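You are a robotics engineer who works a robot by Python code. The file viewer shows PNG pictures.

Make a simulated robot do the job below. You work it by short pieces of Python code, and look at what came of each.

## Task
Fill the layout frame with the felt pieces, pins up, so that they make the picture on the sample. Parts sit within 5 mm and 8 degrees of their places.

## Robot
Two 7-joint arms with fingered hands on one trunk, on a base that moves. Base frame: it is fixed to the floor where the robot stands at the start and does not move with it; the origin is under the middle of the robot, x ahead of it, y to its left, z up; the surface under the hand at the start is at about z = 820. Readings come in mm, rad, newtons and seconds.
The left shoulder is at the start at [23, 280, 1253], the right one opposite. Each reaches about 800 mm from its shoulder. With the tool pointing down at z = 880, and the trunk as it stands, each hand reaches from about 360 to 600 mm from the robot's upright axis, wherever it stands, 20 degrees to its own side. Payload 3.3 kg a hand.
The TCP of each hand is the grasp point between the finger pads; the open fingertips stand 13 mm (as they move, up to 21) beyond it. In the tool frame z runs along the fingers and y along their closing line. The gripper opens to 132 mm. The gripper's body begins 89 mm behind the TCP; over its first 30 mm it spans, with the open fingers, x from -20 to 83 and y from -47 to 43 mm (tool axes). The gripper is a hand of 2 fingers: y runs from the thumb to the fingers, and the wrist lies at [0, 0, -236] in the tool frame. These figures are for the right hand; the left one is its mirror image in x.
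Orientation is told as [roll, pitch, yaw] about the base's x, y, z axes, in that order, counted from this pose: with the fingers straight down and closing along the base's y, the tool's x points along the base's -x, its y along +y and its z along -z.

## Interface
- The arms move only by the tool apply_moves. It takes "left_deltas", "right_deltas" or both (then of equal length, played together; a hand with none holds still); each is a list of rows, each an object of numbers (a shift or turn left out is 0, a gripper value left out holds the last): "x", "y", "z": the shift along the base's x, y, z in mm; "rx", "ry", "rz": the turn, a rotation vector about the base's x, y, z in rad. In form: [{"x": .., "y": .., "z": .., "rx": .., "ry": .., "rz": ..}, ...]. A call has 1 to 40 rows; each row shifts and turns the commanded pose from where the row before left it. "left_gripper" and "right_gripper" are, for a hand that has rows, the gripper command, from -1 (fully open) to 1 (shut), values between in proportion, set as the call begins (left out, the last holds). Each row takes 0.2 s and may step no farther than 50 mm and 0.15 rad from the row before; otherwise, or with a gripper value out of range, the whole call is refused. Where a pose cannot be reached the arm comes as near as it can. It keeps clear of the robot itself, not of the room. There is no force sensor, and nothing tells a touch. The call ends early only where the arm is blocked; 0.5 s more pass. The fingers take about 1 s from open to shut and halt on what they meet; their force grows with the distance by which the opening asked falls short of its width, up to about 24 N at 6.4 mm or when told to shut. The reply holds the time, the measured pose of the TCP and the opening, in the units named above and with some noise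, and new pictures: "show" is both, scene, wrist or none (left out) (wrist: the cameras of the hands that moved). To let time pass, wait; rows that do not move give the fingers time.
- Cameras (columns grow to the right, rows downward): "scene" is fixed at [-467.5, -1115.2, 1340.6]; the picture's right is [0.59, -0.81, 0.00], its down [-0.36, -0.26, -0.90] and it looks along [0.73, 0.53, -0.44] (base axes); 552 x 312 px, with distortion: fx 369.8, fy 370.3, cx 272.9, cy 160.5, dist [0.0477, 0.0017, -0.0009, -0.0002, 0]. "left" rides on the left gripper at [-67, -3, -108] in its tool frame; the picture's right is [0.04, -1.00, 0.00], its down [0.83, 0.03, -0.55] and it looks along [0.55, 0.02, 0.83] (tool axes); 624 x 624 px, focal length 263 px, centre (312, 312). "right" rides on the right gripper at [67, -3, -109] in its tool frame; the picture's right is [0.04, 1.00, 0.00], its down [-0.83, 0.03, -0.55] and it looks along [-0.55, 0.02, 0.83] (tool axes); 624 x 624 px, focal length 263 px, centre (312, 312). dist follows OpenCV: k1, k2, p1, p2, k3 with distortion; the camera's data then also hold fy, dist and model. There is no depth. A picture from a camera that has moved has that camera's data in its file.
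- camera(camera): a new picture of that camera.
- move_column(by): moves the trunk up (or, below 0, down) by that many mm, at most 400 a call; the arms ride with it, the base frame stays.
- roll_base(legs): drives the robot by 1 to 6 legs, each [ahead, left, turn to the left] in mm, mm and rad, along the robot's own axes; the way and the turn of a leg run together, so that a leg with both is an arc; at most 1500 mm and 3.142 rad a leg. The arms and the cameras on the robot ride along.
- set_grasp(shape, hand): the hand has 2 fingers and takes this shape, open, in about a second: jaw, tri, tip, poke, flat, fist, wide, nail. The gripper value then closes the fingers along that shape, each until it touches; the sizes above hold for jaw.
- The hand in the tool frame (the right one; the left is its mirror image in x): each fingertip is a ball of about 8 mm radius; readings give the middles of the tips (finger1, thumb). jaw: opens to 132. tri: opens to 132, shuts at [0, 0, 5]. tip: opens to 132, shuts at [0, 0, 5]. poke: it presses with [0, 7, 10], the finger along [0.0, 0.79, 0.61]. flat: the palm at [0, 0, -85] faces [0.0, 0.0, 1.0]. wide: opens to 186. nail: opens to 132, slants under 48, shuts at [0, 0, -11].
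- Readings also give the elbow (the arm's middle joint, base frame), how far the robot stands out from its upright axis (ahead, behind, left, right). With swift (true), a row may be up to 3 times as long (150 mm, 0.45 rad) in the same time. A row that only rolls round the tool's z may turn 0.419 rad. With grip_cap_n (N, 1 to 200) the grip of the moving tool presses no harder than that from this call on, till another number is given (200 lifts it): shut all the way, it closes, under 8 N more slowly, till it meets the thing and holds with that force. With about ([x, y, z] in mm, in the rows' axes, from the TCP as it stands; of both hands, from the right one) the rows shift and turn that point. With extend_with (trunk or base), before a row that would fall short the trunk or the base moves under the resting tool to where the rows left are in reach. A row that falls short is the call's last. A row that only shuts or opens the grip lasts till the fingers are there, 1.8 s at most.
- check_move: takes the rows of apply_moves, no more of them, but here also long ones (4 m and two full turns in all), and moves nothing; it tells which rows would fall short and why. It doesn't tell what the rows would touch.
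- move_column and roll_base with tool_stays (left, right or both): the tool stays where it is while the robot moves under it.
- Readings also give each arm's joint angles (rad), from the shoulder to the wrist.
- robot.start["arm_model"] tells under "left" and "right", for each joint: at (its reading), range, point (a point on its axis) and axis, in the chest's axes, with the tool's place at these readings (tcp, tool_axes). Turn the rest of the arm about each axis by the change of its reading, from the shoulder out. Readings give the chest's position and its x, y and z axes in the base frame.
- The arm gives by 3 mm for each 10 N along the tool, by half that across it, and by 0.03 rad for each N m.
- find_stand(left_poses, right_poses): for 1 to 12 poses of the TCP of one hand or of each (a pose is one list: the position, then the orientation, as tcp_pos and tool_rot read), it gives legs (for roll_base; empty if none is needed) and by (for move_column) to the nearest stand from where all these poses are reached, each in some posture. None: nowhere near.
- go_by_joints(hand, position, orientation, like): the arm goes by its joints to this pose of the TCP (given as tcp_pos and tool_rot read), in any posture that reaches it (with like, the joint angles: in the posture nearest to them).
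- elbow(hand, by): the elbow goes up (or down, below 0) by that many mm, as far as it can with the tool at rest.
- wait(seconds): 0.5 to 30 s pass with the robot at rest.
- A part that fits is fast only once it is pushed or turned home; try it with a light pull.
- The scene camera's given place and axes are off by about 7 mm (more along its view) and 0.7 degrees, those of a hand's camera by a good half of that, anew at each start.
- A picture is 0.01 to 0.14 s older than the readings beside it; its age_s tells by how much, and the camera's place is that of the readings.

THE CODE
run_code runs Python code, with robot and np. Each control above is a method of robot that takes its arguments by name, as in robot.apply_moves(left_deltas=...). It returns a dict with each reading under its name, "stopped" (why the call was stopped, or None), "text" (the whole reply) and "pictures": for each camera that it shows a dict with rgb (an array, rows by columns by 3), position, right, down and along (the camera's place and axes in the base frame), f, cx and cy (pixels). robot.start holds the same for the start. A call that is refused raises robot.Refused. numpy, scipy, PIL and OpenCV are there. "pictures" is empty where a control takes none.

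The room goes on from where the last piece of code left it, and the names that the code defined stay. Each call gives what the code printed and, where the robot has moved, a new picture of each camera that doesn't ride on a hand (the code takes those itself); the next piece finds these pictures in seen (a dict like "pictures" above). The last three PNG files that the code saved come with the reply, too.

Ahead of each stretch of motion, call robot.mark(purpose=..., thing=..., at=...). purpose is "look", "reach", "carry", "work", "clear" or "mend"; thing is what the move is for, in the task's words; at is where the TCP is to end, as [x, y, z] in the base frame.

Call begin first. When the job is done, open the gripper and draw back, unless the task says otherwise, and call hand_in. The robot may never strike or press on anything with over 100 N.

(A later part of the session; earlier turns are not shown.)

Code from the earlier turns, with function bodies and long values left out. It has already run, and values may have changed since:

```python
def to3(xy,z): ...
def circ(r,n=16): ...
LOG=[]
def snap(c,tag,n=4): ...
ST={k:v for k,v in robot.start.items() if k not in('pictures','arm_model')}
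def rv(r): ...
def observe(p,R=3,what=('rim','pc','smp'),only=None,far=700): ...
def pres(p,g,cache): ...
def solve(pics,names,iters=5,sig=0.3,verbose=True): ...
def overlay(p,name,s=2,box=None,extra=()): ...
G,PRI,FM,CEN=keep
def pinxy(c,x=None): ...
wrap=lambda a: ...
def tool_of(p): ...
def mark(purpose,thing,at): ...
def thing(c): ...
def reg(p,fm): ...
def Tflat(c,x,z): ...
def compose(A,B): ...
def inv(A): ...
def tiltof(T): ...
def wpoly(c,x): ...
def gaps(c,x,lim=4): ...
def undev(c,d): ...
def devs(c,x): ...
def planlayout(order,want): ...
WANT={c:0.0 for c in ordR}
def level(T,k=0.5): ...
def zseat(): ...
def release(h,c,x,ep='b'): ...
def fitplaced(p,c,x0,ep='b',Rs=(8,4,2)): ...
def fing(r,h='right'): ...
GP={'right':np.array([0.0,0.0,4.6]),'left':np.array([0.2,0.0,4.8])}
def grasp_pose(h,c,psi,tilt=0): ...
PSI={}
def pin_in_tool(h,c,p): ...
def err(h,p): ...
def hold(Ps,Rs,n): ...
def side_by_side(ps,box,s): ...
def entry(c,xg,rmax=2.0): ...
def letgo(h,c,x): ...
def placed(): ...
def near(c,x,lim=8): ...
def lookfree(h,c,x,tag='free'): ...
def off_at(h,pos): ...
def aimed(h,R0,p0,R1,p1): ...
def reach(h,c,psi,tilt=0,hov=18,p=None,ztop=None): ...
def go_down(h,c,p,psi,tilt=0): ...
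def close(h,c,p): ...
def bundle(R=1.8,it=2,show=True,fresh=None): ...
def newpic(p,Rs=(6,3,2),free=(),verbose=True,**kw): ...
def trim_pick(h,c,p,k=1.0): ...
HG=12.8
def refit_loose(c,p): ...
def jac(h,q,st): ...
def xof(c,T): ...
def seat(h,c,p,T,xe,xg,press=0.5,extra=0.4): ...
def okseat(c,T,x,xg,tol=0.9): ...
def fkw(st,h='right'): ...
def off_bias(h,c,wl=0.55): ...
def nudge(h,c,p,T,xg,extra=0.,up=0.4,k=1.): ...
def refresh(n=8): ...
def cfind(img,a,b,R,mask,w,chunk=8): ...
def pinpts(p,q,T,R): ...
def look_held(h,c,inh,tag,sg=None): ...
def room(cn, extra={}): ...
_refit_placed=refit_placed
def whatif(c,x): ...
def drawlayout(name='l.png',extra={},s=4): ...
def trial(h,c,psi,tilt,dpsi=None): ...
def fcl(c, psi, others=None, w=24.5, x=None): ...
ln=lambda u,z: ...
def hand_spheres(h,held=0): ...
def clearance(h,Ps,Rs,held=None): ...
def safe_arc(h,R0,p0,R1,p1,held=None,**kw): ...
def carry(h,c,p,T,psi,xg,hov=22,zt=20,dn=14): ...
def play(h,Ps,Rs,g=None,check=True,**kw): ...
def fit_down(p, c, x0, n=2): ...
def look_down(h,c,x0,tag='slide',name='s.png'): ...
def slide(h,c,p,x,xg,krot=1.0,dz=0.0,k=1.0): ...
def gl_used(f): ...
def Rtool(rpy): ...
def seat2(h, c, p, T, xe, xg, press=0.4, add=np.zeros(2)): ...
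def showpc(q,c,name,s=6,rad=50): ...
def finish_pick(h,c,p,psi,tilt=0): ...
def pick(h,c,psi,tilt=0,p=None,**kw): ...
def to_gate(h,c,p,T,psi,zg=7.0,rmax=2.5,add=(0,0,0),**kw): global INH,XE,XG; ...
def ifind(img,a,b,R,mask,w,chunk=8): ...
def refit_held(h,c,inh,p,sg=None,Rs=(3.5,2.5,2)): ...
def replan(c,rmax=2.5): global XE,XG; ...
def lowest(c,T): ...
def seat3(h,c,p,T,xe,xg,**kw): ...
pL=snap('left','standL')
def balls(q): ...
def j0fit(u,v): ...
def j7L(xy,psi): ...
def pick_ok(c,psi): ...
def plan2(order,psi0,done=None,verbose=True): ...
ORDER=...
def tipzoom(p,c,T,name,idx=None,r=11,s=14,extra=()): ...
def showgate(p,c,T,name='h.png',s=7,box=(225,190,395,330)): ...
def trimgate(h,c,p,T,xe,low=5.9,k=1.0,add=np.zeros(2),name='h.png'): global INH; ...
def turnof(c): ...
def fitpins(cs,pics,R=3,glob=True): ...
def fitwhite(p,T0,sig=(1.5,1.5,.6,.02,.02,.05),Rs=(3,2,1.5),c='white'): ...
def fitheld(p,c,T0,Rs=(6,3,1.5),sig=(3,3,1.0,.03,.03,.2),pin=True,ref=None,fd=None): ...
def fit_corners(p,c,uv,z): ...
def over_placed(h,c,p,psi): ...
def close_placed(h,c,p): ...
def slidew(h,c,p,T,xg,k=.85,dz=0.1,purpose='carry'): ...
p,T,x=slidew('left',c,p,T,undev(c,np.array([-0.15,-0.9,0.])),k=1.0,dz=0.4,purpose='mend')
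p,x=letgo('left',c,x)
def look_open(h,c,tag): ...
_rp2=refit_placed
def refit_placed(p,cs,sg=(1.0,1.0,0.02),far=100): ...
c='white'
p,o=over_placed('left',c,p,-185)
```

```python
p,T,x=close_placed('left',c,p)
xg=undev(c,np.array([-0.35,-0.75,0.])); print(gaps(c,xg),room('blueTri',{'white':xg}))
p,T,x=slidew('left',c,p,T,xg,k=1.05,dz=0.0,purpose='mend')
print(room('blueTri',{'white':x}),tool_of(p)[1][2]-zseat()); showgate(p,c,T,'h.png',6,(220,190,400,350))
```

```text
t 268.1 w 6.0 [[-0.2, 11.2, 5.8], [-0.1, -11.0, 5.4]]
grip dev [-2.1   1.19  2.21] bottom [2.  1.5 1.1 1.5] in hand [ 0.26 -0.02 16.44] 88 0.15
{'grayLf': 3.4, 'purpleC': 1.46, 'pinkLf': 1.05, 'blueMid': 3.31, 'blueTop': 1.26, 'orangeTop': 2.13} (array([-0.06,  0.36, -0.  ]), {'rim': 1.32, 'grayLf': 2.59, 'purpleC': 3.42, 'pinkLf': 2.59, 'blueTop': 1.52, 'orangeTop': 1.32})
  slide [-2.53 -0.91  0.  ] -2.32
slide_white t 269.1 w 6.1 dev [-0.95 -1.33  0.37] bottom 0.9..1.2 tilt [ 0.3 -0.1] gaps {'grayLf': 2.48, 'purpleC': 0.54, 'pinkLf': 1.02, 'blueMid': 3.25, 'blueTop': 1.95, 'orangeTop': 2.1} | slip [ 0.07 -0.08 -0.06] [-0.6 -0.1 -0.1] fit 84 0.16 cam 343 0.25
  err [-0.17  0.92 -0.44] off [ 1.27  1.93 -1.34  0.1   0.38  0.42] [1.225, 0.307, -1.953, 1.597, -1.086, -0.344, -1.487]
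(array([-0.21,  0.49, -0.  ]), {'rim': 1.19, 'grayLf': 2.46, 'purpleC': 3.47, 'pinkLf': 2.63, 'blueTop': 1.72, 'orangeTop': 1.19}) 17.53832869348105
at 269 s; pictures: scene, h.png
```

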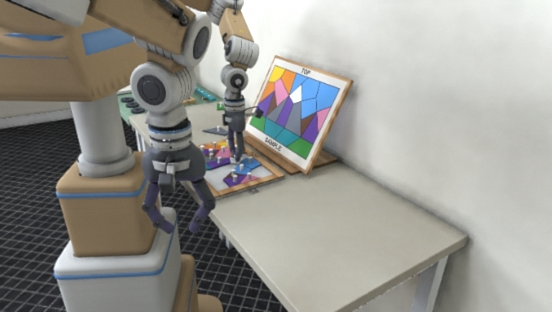

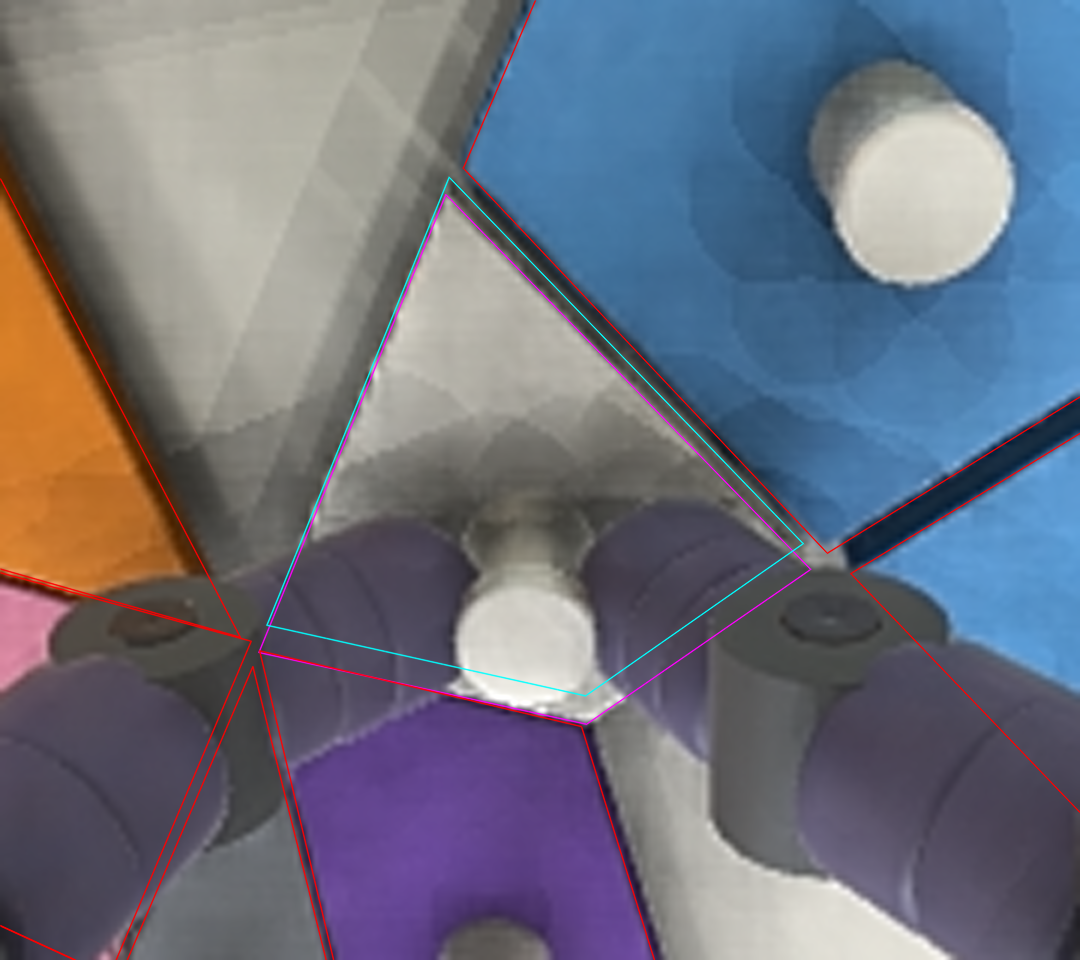

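```python
p,x=letgo('left',c,x)
Tw,info=fitwhite(p,Tflat(c,x,zseat()),sig=(2,2,.02,.001,.001,.05)); G['b_white']=xof(c,Tw); print(devs(c,G['b_white']),info['med'])
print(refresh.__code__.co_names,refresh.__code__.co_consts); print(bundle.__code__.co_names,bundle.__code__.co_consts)
r_=pres(p,G,{}); idx=p['pk'][1]
print([(o[0][1] if o[0][0]!='smp' else 'smp',o[1],len(o[3]),round(float(np.median(r_[idx==n])),2)) for n,o in enumerate(p['obs']) if len(o[3])>2])
overlay(p,'f.png',3,(100,100,560,500))
```

```text
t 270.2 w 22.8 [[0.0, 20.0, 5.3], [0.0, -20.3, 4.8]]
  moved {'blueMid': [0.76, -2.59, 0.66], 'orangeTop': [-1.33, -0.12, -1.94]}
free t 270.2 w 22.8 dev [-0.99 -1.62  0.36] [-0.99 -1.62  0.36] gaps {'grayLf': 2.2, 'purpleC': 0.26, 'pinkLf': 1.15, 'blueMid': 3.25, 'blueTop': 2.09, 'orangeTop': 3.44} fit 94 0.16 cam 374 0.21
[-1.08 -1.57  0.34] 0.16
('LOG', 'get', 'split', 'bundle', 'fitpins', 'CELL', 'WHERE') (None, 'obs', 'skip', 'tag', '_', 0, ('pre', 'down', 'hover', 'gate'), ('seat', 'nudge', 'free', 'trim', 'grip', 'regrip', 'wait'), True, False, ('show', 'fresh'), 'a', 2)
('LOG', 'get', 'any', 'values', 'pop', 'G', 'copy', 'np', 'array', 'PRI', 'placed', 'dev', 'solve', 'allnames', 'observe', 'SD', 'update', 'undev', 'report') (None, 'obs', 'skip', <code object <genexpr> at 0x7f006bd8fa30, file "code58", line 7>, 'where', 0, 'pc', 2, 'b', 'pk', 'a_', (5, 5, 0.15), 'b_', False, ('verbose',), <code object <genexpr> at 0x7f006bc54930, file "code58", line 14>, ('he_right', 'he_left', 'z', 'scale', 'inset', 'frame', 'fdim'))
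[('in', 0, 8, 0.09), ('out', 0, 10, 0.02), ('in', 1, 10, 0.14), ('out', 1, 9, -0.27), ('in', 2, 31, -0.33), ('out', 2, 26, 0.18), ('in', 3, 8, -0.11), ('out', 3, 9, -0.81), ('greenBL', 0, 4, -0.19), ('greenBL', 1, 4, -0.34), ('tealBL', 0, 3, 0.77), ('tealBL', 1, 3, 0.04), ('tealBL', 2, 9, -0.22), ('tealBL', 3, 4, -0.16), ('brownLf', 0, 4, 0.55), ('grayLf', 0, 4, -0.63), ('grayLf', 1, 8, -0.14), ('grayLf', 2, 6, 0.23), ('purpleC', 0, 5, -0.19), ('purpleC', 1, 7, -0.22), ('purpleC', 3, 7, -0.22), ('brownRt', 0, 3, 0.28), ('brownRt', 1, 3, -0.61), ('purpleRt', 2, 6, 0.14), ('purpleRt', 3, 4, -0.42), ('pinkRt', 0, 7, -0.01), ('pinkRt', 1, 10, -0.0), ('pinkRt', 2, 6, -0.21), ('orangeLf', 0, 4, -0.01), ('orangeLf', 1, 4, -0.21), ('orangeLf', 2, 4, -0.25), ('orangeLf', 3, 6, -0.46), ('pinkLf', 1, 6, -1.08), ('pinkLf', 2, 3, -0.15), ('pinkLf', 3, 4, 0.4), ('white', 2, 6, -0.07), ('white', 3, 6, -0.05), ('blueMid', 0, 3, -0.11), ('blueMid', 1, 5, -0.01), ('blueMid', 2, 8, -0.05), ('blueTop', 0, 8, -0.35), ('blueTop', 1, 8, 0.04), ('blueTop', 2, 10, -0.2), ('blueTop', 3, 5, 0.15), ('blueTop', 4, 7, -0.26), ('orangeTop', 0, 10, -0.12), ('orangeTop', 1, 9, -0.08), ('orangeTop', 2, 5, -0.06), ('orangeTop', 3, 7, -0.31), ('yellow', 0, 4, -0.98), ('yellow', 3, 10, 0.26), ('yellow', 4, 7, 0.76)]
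at 270 s; pictures: scene, f.png
```

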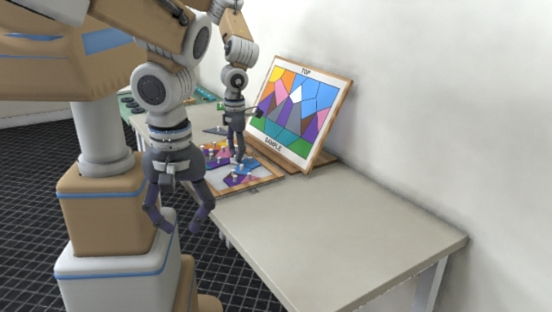

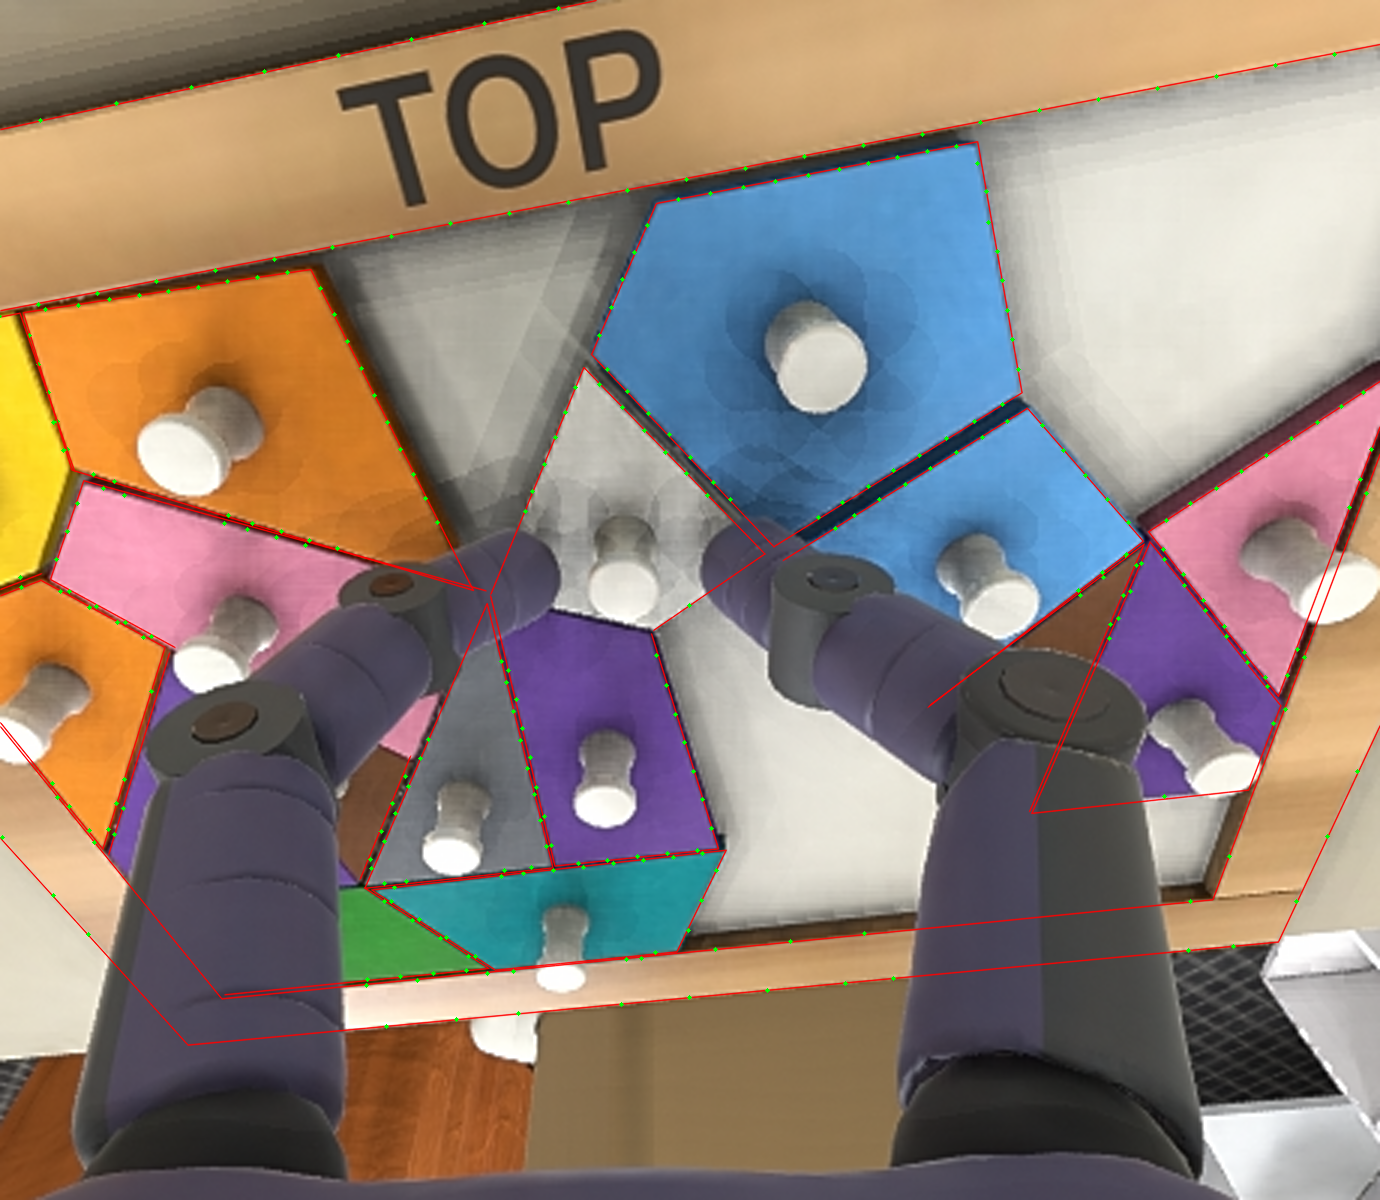

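```python
def joint(pics,cs,sg=(.7,.7,.015),it=2):
    for k in cs: PRI['b_'+k]=(G['b_'+k].copy(),np.array(sg))
    for _ in range(it):
        for q in pics: observe(q,2)
        solve(pics,['n_%d'%q['id'] for q in pics]+['b_'+k for k in cs],verbose=(_==it-1))
    print({k:devs(k,G['b_'+k]).tolist() for k in cs})
pics=[[q for q in LOG if q['tag']==t][-1] for t in ('free_blueTop','pre_white','down_white','free_white')]
for q in pics[:-1]: q['where']['white']=None
joint(pics,[k for k in placed() if k not in('white','greenBL','purpleLf')])
for k in ('blueTri','blueTR'): print(k,room(k))
D,mg=planlayout(ORDER,WANT); print(mg); print(plan2(ORDER[16:],PSI['left']))
```

```text
fit [(152, 226, 0.14), (153, 355, 0.17), (154, 358, 0.15), (157, 376, 0.16)]
{'tealBL': [0.46, -1.37, -0.02], 'brownLf': [-0.17, 0.65, -0.43], 'grayLf': [-1.05, -0.9, -0.42], 'purpleC': [-1.3, -0.94, -0.57], 'brownRt': [1.28, -0.95, -0.4], 'purpleRt': [0.95, -1.58, -0.38], 'pinkRt': [-0.07, -0.47, -0.32], 'orangeLf': [-1.1, 0.36, 0.07], 'pinkLf': [-0.86, -1.07, -1.09], 'blueMid': [0.85, -2.65, 0.47], 'blueTop': [-0.23, -0.77, 0.05], 'orangeTop': [-1.45, -0.16, -1.95], 'yellow': [-1.03, 0.96, 0.0]}
blueTri (array([-0.56,  0.28,  0.  ]), {'rim': 1.4, 'grayLf': 1.86, 'purpleC': 3.02, 'pinkLf': 3.91, 'white': 1.4, 'blueTop': 1.81, 'orangeTop': 1.4})
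blueTR (array([-0.02,  0.18, -0.  ]), {'rim': 1.5, 'brownRt': 3.13, 'purpleRt': 3.87, 'pinkRt': 1.5, 'blueMid': 2.02, 'blueTop': 1.5})
{'blueTri': np.float64(1.19), 'grayC': np.float64(0.94), 'tealBR': np.float64(0.68), 'greenBR': np.float64(0.43), 'blueTR': np.float64(1.39)}
(np.float64(176.6528481686462), [('blueTri', -110, 0, -144, 11.3, -0.8), ('grayC', -160, 0, -71, 13.6, 0.8), ('tealBR', -80, 0, -97, 12.4, 0.5), ('greenBR', -100, 0, -74, 11.9, 1.0), ('blueTR', -120, 0, 27, 12.5, 2.4)])
at 270 s; pictures: none, as the robot has not moved
```

```python
s_='''
def seat2(h,c,p,T,xe,xg,press=0.4,add=np.zeros(2),hmin=16.3):
    R0,p0=tool_of(p); x=xof(c,T); Tl=level(T,0.); low=lowest(c,T).min(); z0=Tl[1][2]-zseat()
    def pose(xx,z):
        R,t=compose(Tflat(c,xx,zseat()+z),inv(compose(inv((R0,p0)),Tl))); t=t+np.r_[add,0]; t[2]=max(t[2],zseat()+hmin); return R,t
    L=[(R0,p0)]; far=np.abs(wpoly(c,xe)-wpoly(c,x)).max()
    if far>.35: L.append(pose(xe,z0-max(0,low-6.3)))
    L+=[pose(xe,3.0),pose(xe+(xg-xe)*.5,.8),pose(xg,-press),pose(xg,-press)]
    print('  cmd',np.round(L[-1][1]-p0,2)); mark('carry',thing(c),L[-1][1]); play(h,np.array([l[1] for l in L]),[l[0] for l in L])
    p,T,x=look_held(h,c,compose(inv((R0,p0)),T),'seat',sg=(1,1,.6,.04,.04,.04)); print('  height',round(tool_of(p)[1][2]-zseat(),1)); return p,T,x
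def letgo2(h,c,p,x):
    Ra,pa=tool_of(p); hh=pa[2]-zseat()
    if hh<15.7:
        mark('clear',thing(c),pa+[0,0,30]); pb=pa+[0,0,16.5-hh]; play(h,np.array([pa,pb]),[Ra,Ra])
    p,x=letgo(h,c,x); overlay(p,'s.png',4,(160,130,480,390)); return p,x
'''
exec(s_)
c='blueTri'
p,T=pick('left',c,-103,p=p)
assert ST['left_width']>3.5 and np.abs(tiltof(T)).max()<5 and abs(compose(inv(tool_of(p)),T)[1][0]-.3)<1.6
p,T,x=to_gate('left',c,p,T,-103+turnof(c),zg=7.0)
showgate(p,c,T,'h.png',6,(190,150,420,370))
```

```text
path rows 18 bow mid 0 clear easel/wall [ 89. 198.]
pre t 274.2 pin moved [0.09 0.93] {'blueTri': ([-0.5, -0.1], 20, 0.12)} cam 65 0.06
  err [ 0.67  2.97 -0.7 ] off [-0.06  4.97 -1.37 -0.05  0.39 -0.12] [1.052, 1.702, -2.283, 1.573, -0.346, 0.066, -1.4]
down t 275.9 pin off the grip point [-1.12  1.06  0.15]
  err [ 0.19 -1.67  0.05] off [ 0.13  3.3  -1.32 -0.08  0.29 -0.05] [1.058, 1.653, -2.339, 1.548, -0.29, 0.065, -1.367]
  t 277.0 w 7.8 [[-0.7, 12.0, 4.1], [-0.3, -11.0, 4.7]]
grip: shift [ 1.13 -0.77  1.33] [-0.1 -0.9 -0.9] in hand [-0.9  -0.53 16.19] [(1, 7), (2, 6)] 0.1
aim [-0.88  0.03 -0.42] {'rim': 1.5, 'grayLf': 2.16, 'purpleC': 2.61, 'pinkLf': 3.47, 'white': 1.47, 'blueTop': 1.82, 'orangeTop': 1.2} entry [-0.67  0.17 -0.42] 1.35
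  path rows 17 bow mid 0 clear easel/wall [ 74. 181.]
hover_blueTri t 281.4 w 7.9 dev [ 1.2  -0.09  0.45] bottom 22.1..24.5 tilt [-1.1 -2. ] gaps {'rim': 1.54, 'grayLf': 3.84, 'purpleC': 3.5, 'white': -0.21, 'blueTop': 0.21, 'orangeTop': 2.89} | slip [-0.08 -0.4  -0.03] [-0.3 -1.   0.7] fit 12 0.2 cam 362 0.17
  err [-0.94 -1.18  1.63] off [ 0.13  0.74  0.41 -0.09 -0.29  0.21] [1.262, 0.419, -1.866, 1.627, -1.157, -0.305, -0.686]
  cmd [  0.94   1.67 -16.61] [ 0.   -0.   -0.88]
gate_blueTri t 282.7 w 7.9 dev [-1.7  -0.06 -1.53] bottom 4.6..7.1 tilt [-1.2 -2. ] gaps {'rim': 1.19, 'grayLf': 3.59, 'purpleC': 3.58, 'pinkLf': 2.84, 'white': 1.94, 'blueTop': 1.81, 'orangeTop': 0.8} | slip [ 0.13 -0.05  0.03] [-0.3 -0.2 -1. ] fit 12 0.18 cam 322 0.13
  err [ 0.06  1.03 -0.83] off [ 0.19  1.77 -0.43  0.14 -0.18  0.09] [1.229, 0.41, -1.885, 1.576, -1.114, -0.314, -0.747]
at 283 s; pictures: scene, g.png, h.png
```

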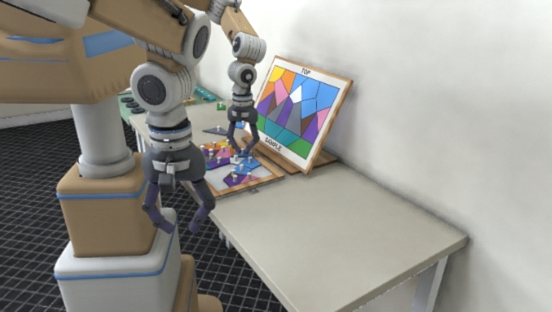

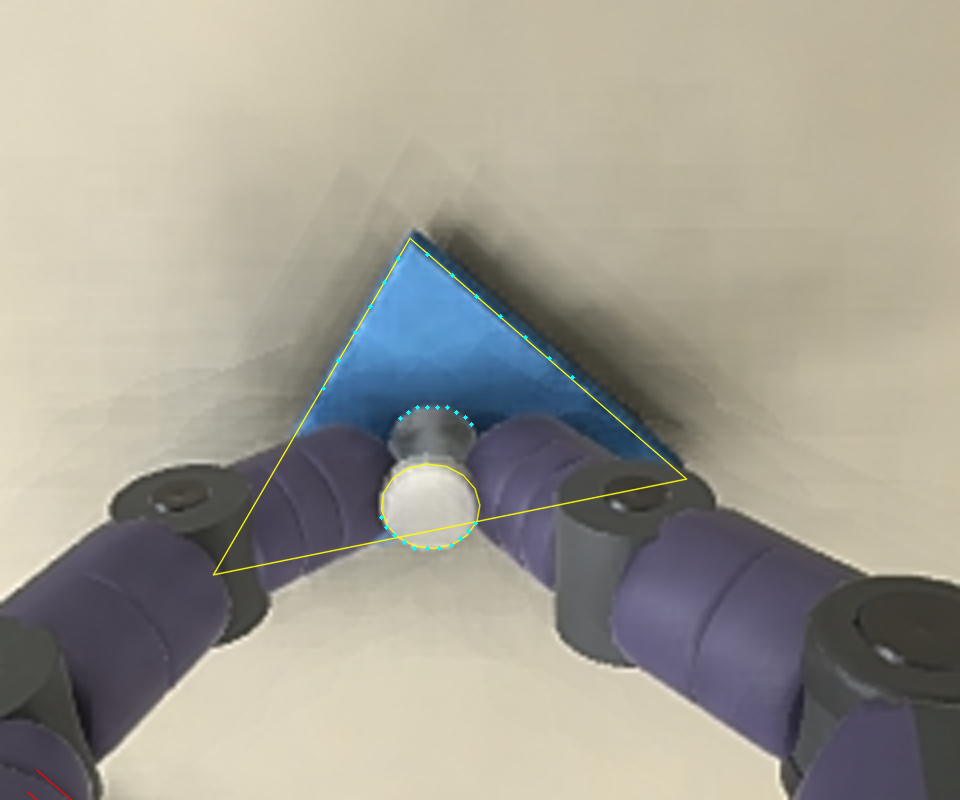

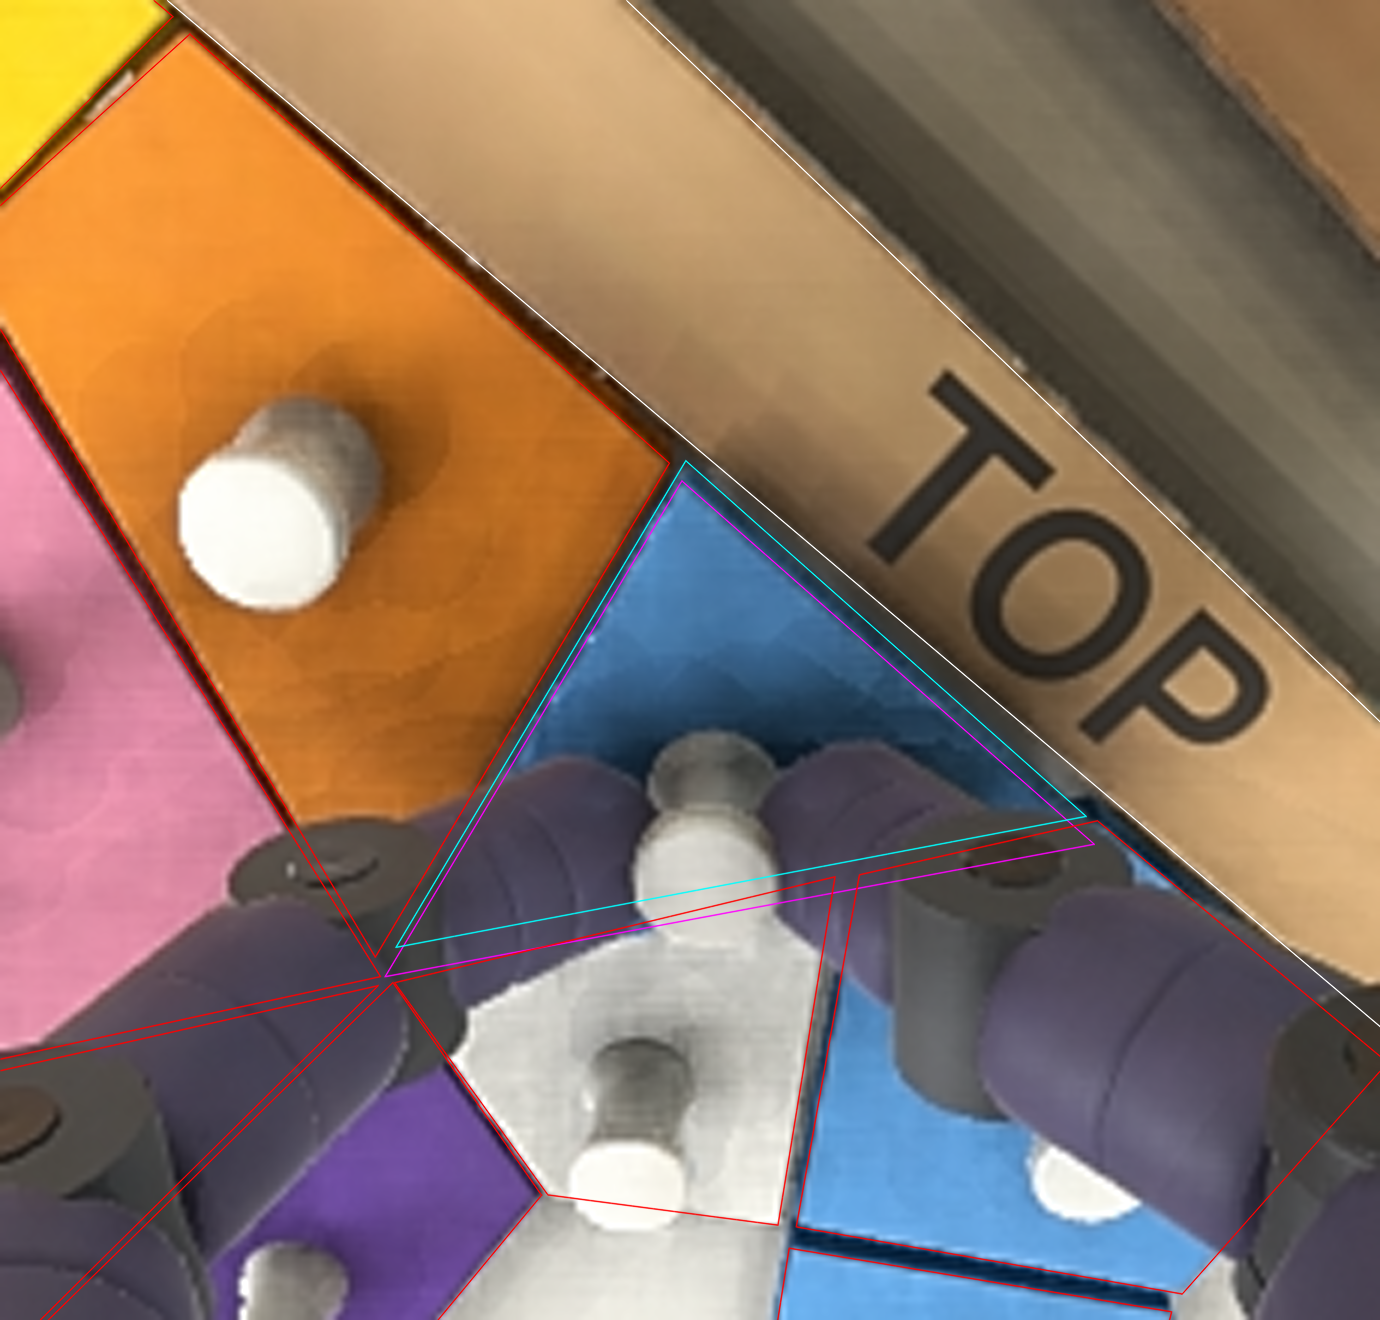

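```python
xe=undev(c,np.array([-1.4,-0.06,np.radians(-1.4)]))
p,T,x,flat=seat3('left',c,p,T,xe,undev(c,np.array([-1.1,0,np.radians(-1)])),press=0.2)
if flat: p,x=letgo2('left',c,p,x)
```

```text
cmd [-0.17 -0.59 -6.14]
seat_blueTri t 283.8 w 8.0 dev [-0.08 -0.17 -1.45] bottom -2.9..-0.7 tilt [-0.8 -2. ] gaps {'rim': 1.32, 'grayLf': 2.16, 'purpleC': 2.66, 'pinkLf': 3.39, 'white': 0.58, 'blueTop': 0.47, 'orangeTop': 2.38} | slip [-0.58 -0.11 -0.62] [ 0.5 -0.5 -0.4] fit 12 0.15 cam 328 0.16
  err [ 0.19 -0.73 -0.86] off [ 0.44  1.04 -1.24 -0.03  0.28  0.04] [1.213, 0.407, -1.887, 1.545, -1.091, -0.309, -0.768]
  height 15.4
  moved {'blueTri': [-0.13, 0.01, -0.92]}
  down [-0.12  0.02 -0.89] {'rim': 1.34, 'grayLf': 1.88, 'purpleC': 2.87, 'pinkLf': 3.64, 'white': 0.79, 'blueTop': 0.93, 'orangeTop': 2.2}
  t 285.3 w 23.8 [[0.3, 19.3, 4.7], [-0.3, -19.7, 4.2]]
  moved {'blueTri': [-0.22, 0.46, -1.19]}
free t 285.3 w 23.8 dev [-0.81  0.21  0.32] [-0.22  0.46 -1.19] gaps {'rim': 0.79, 'grayLf': 2.45, 'purpleC': 3.2, 'pinkLf': 3.9, 'white': 1.09, 'blueTop': 1.09, 'orangeTop': 2.34} fit 16 0.15 cam 346 0.13
at 285 s; pictures: scene, s.png
```

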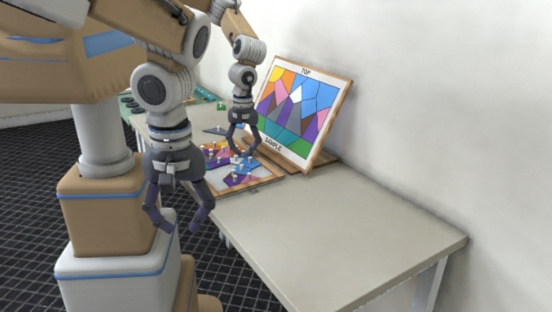

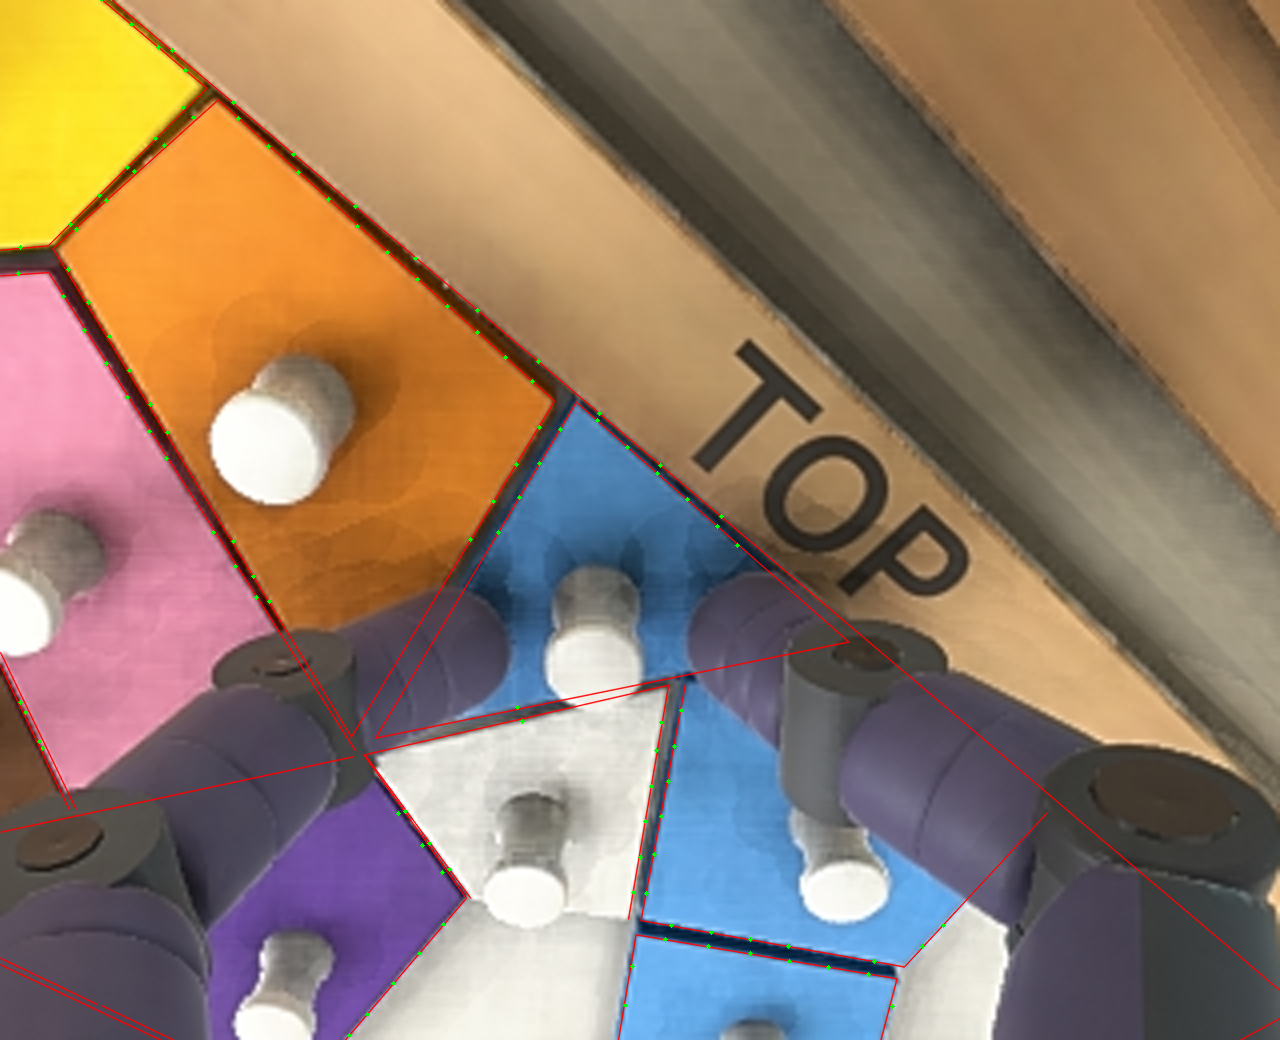

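```python
ORDER=ORDER[:17]+['grayC','greenBR','tealBR','blueTR']; print(plan2(ORDER[17:],PSI['left']))
c='grayC'; showpc([q for q in LOG if q['tag']=='pre_purpleLf'][-1],c,'f.png',5,70); showpc(pL,c,'f2.png',6,60)
print(fitpins([c],[[q for q in LOG if q['tag']=='pre_purpleLf'][-1],pL],2,False))
```

```text
(np.float64(144.96983765914774), [('grayC', -180, 0, -91, 17.2, 0.4), ('greenBR', -100, 0, -74, 11.8, 1.0), ('tealBR', -100, 0, -117, 18.6, 0.2), ('blueTR', -120, 0, 27, 12.5, 2.4)])
{'grayC': ([-4.9, 4.8], 35, 0.15)}
at 285 s; pictures: f.png, f2.png
```

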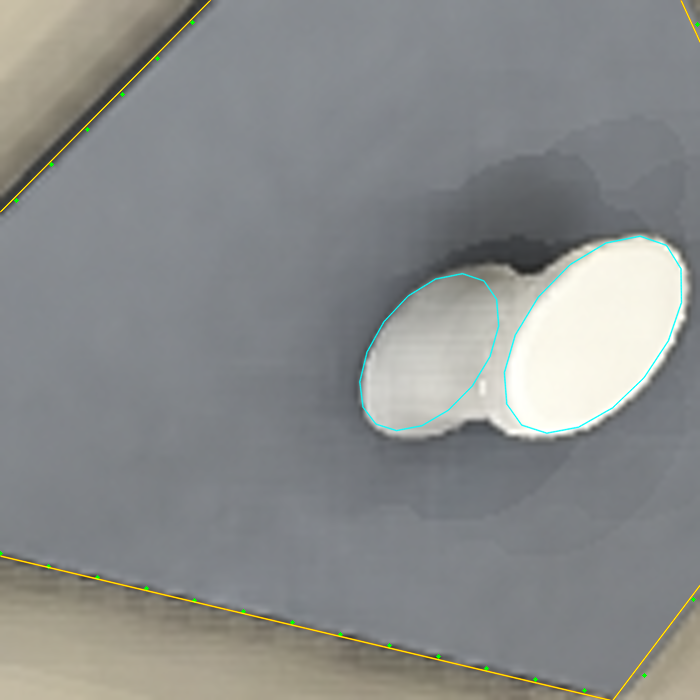

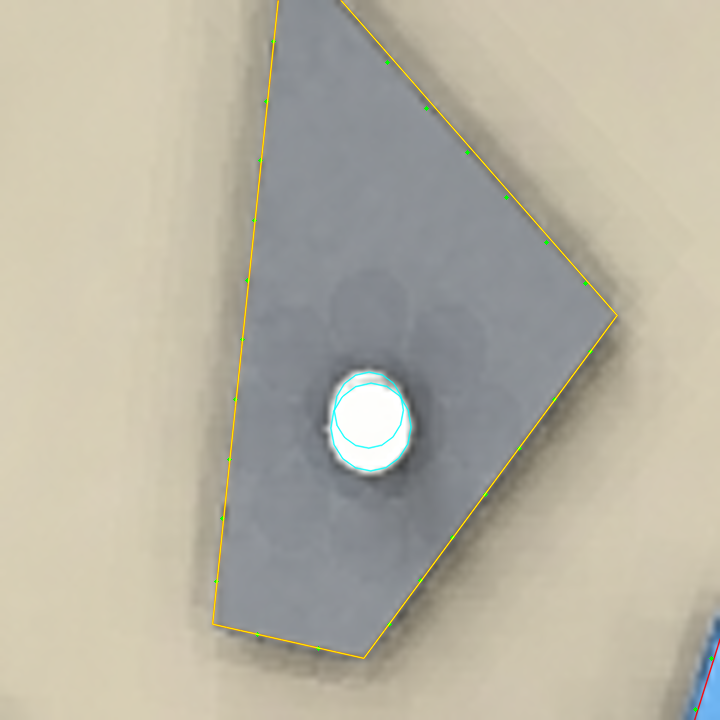

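```python
p,T=pick('left',c,-172,p=p)
assert ST['left_width']>3.5 and np.abs(tiltof(T)).max()<5 and abs(compose(inv(tool_of(p)),T)[1][0]-.3)<1.6
p,T,x=to_gate('left',c,p,T,-172+turnof(c),zg=7.2,rmax=3.0)
showgate(p,c,T,'h.png',6,(190,150,420,370))
```

```text
path rows 12 bow mid 0 clear easel/wall [ 64. 130.]
pre t 288.7 pin moved [-0.03  0.04] {'grayC': ([-4.6, 4.9], 20, 0.13)} cam 209 0.11
  err [ 0.71  0.06 -0.66] off [ 0.54  1.23 -1.72 -0.19  0.08  0.14] [1.239, 1.18, -2.039, 1.864, -0.834, -0.328, -1.902]
down t 289.8 pin off the grip point [-0.12 -1.05  0.26]
  err [0.15 1.06 0.16] off [ 0.69  2.3  -1.56 -0.13  0.11  0.11] [1.189, 1.148, -2.046, 1.81, -0.777, -0.328, -1.929]
  t 291.0 w 8.5 [[-0.4, 11.5, 4.7], [0.0, -12.2, 3.7]]
grip: shift [0.09 0.35 0.65] [-0.7 -1.8  0.4] in hand [ 0.38 -0.73 17.  ] [(0, 5), (1, 9), (2, 5), (3, 16)] 0.15
aim [-0.28 -0.97  0.36] {'tealBL': 1.34, 'purpleC': 1.59, 'brownRt': 1.86, 'purpleRt': 2.63, 'white': 0.97, 'blueMid': 1.13, 'blueTop': 1.53} entry [ 0.81 -3.77  0.36] 1.69
  path rows 16 bow mid 0 clear easel/wall [ 49. 131.]
hover_grayC t 295.1 w 8.1 dev [ 2.68 -3.73 -0.22] bottom 20.3..24.7 tilt [ 1.4 -2.1] gaps {'tealBL': 3.28, 'brownRt': 1.45, 'purpleRt': 1.3, 'blueMid': -0.19} | slip [ 0.55 -0.17  0.28] [-0.6 -1.2 -0.6] fit 25 0.15 cam 431 0.19
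  err [-1.2  -1.7   0.73] off [-0.33  0.14 -0.36  0.1  -0.04  0.05] [1.278, 0.148, -1.953, 1.702, -1.189, -0.351, 0.609]
  cmd [  0.6    1.81 -15.81] [0.   0.   0.58]
gate_grayC t 296.1 w 8.1 dev [-0.06 -4.26  0.44] bottom 3.9..8.8 tilt [ 1.5 -2.4] gaps {'tealBL': 0.81, 'purpleC': 1.43, 'brownRt': 3.46, 'purpleRt': 3.29, 'white': 3.89, 'blueMid': 2.87} | slip [0.13 0.16 0.31] [ 0.  -0.3  0.2] fit 20 0.11 cam 432 0.21
  err [-0.27  0.81 -0.63] off [-0.6   0.95 -0.99  0.21 -0.03 -0.03] [1.241, 0.145, -1.972, 1.656, -1.152, -0.37, 0.574]
  moved {'greenBL': [-0.35, -0.1, 0.34], 'brownLf': [-0.92, -0.44, -0.31], 'purpleC': [-1.47, -1.39, -0.25], 'blueTri': [-0.65, 0.82, -1.03], 'orangeTop': [-1.9, 0.26, -2.25]}
at 296 s; pictures: scene, g.png, h.png
```

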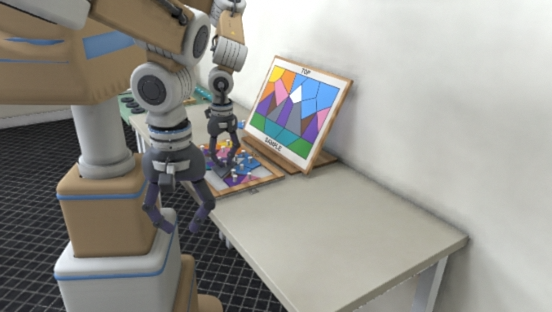

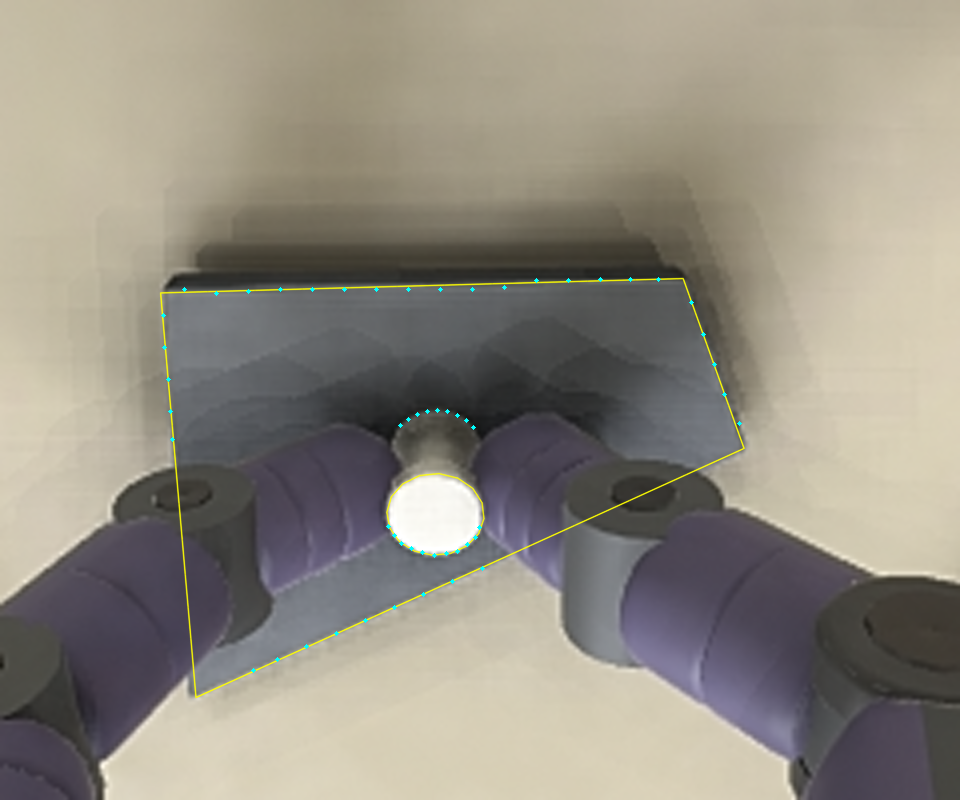

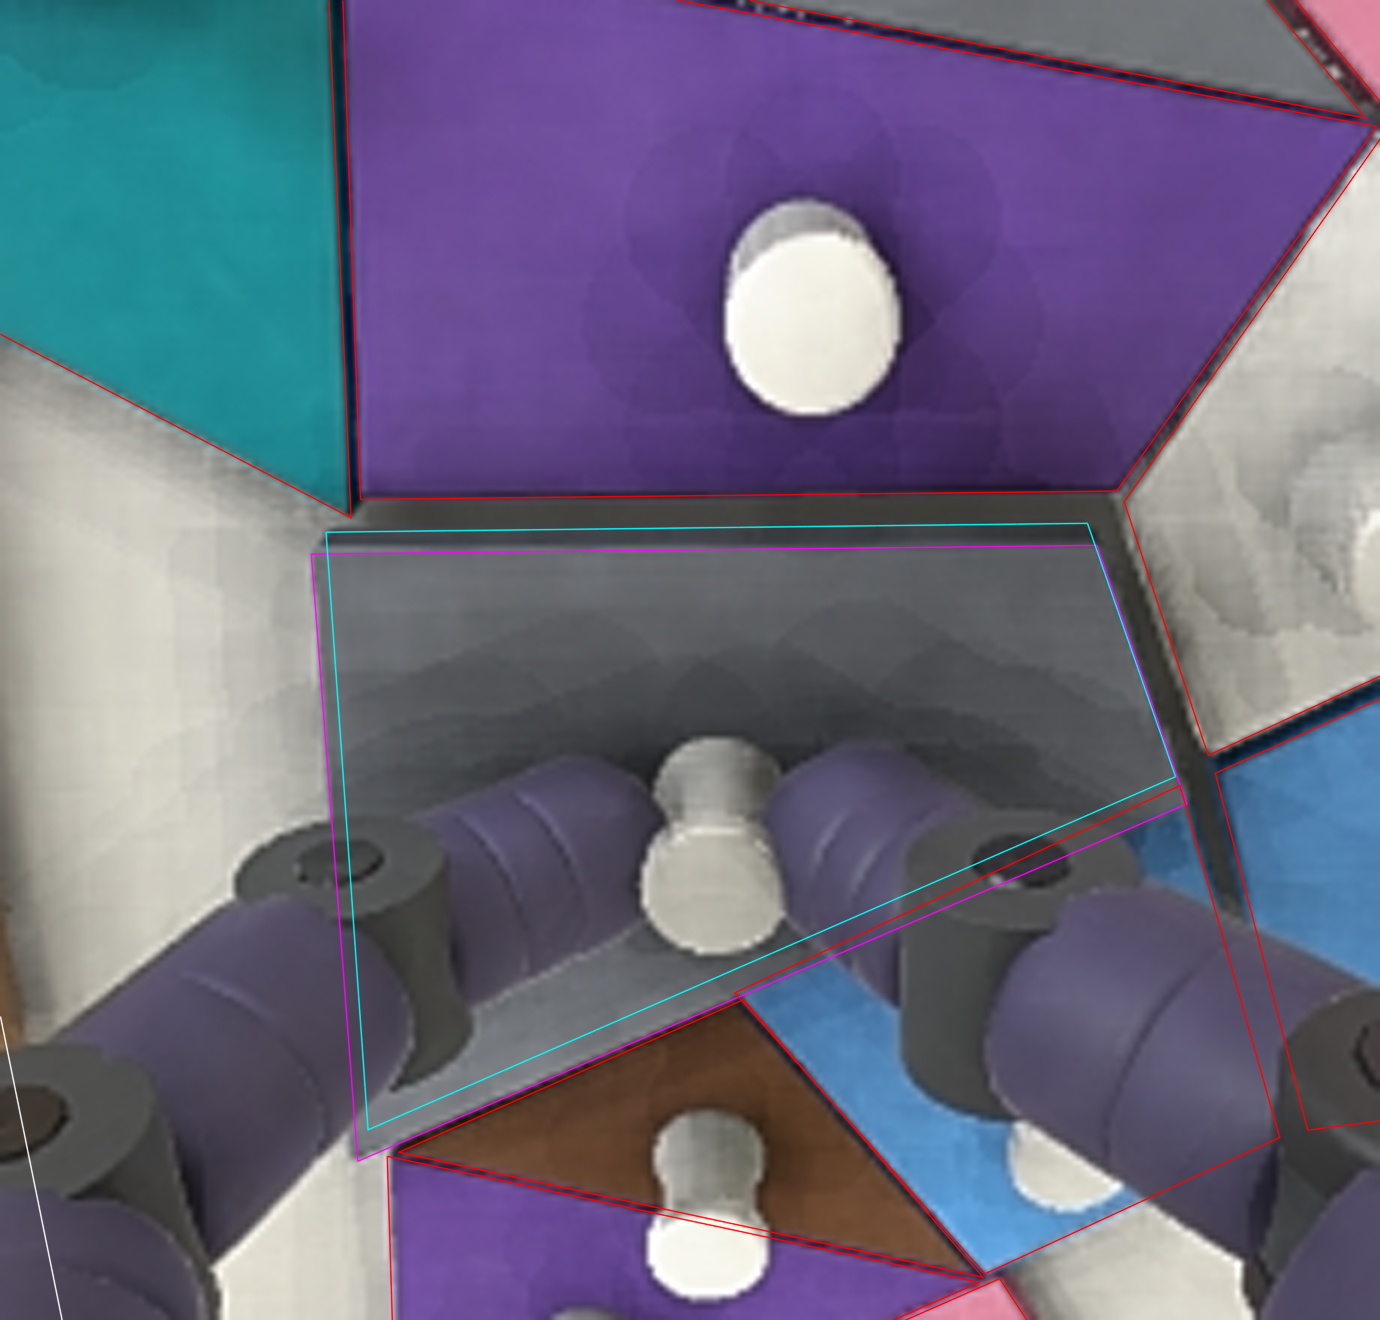

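```python
xg=undev(c,np.array([-0.6,0.1,0.005])); xe=undev(c,np.array([0.15,-3.9,0.007])); print(gaps(c,xg),gaps(c,xe))
p,T,x,flat=seat3('left',c,p,T,xe,xg,press=0.3)
print(whatif(c,x))
```

```text
{'tealBL': 2.35, 'purpleC': 1.79, 'brownRt': 1.6, 'purpleRt': 3.18, 'white': -0.12, 'blueMid': 0.74, 'blueTop': 1.15} {'tealBL': 1.2, 'purpleC': 2.05, 'brownRt': 3.11, 'purpleRt': 2.95, 'white': 3.7, 'blueMid': 2.46, 'blueTop': 3.94}
  cmd [ 4.27 -1.08 -7.06]
seat_grayC t 297.3 w 8.1 dev [ 0.31 -0.29  0.13] bottom -0.7..0.8 tilt [-0. -1.] gaps {'tealBL': 2.02, 'purpleC': 2.76, 'brownRt': 1.19, 'purpleRt': 2.27, 'white': 0.65, 'blueMid': 0.1, 'blueTop': 0.88} | slip [-0.39 -0.16  0.17] [-1.6  1.4 -0.3] fit 25 0.11 cam 435 0.15
  err [-0.3  -0.57  0.12] off [-0.85  0.52 -0.79  0.2  -0.02  0.13] [1.234, 0.141, -2.0, 1.618, -1.112, -0.361, 0.539]
  height 16.4
  down [ 0.22 -0.26 -0.24] {'tealBL': 2.18, 'purpleC': 2.92, 'brownRt': 1.59, 'purpleRt': 2.52, 'white': 0.51, 'blueMid': -0.11, 'blueTop': 0.89}
{'greenBR': (0.42, [0.1, -1.1]), 'tealBR': (0.93, [0.8, -0.3]), 'blueTR': (1.39, [-0.0, 0.2])}
at 297 s; pictures: scene, s.png
```

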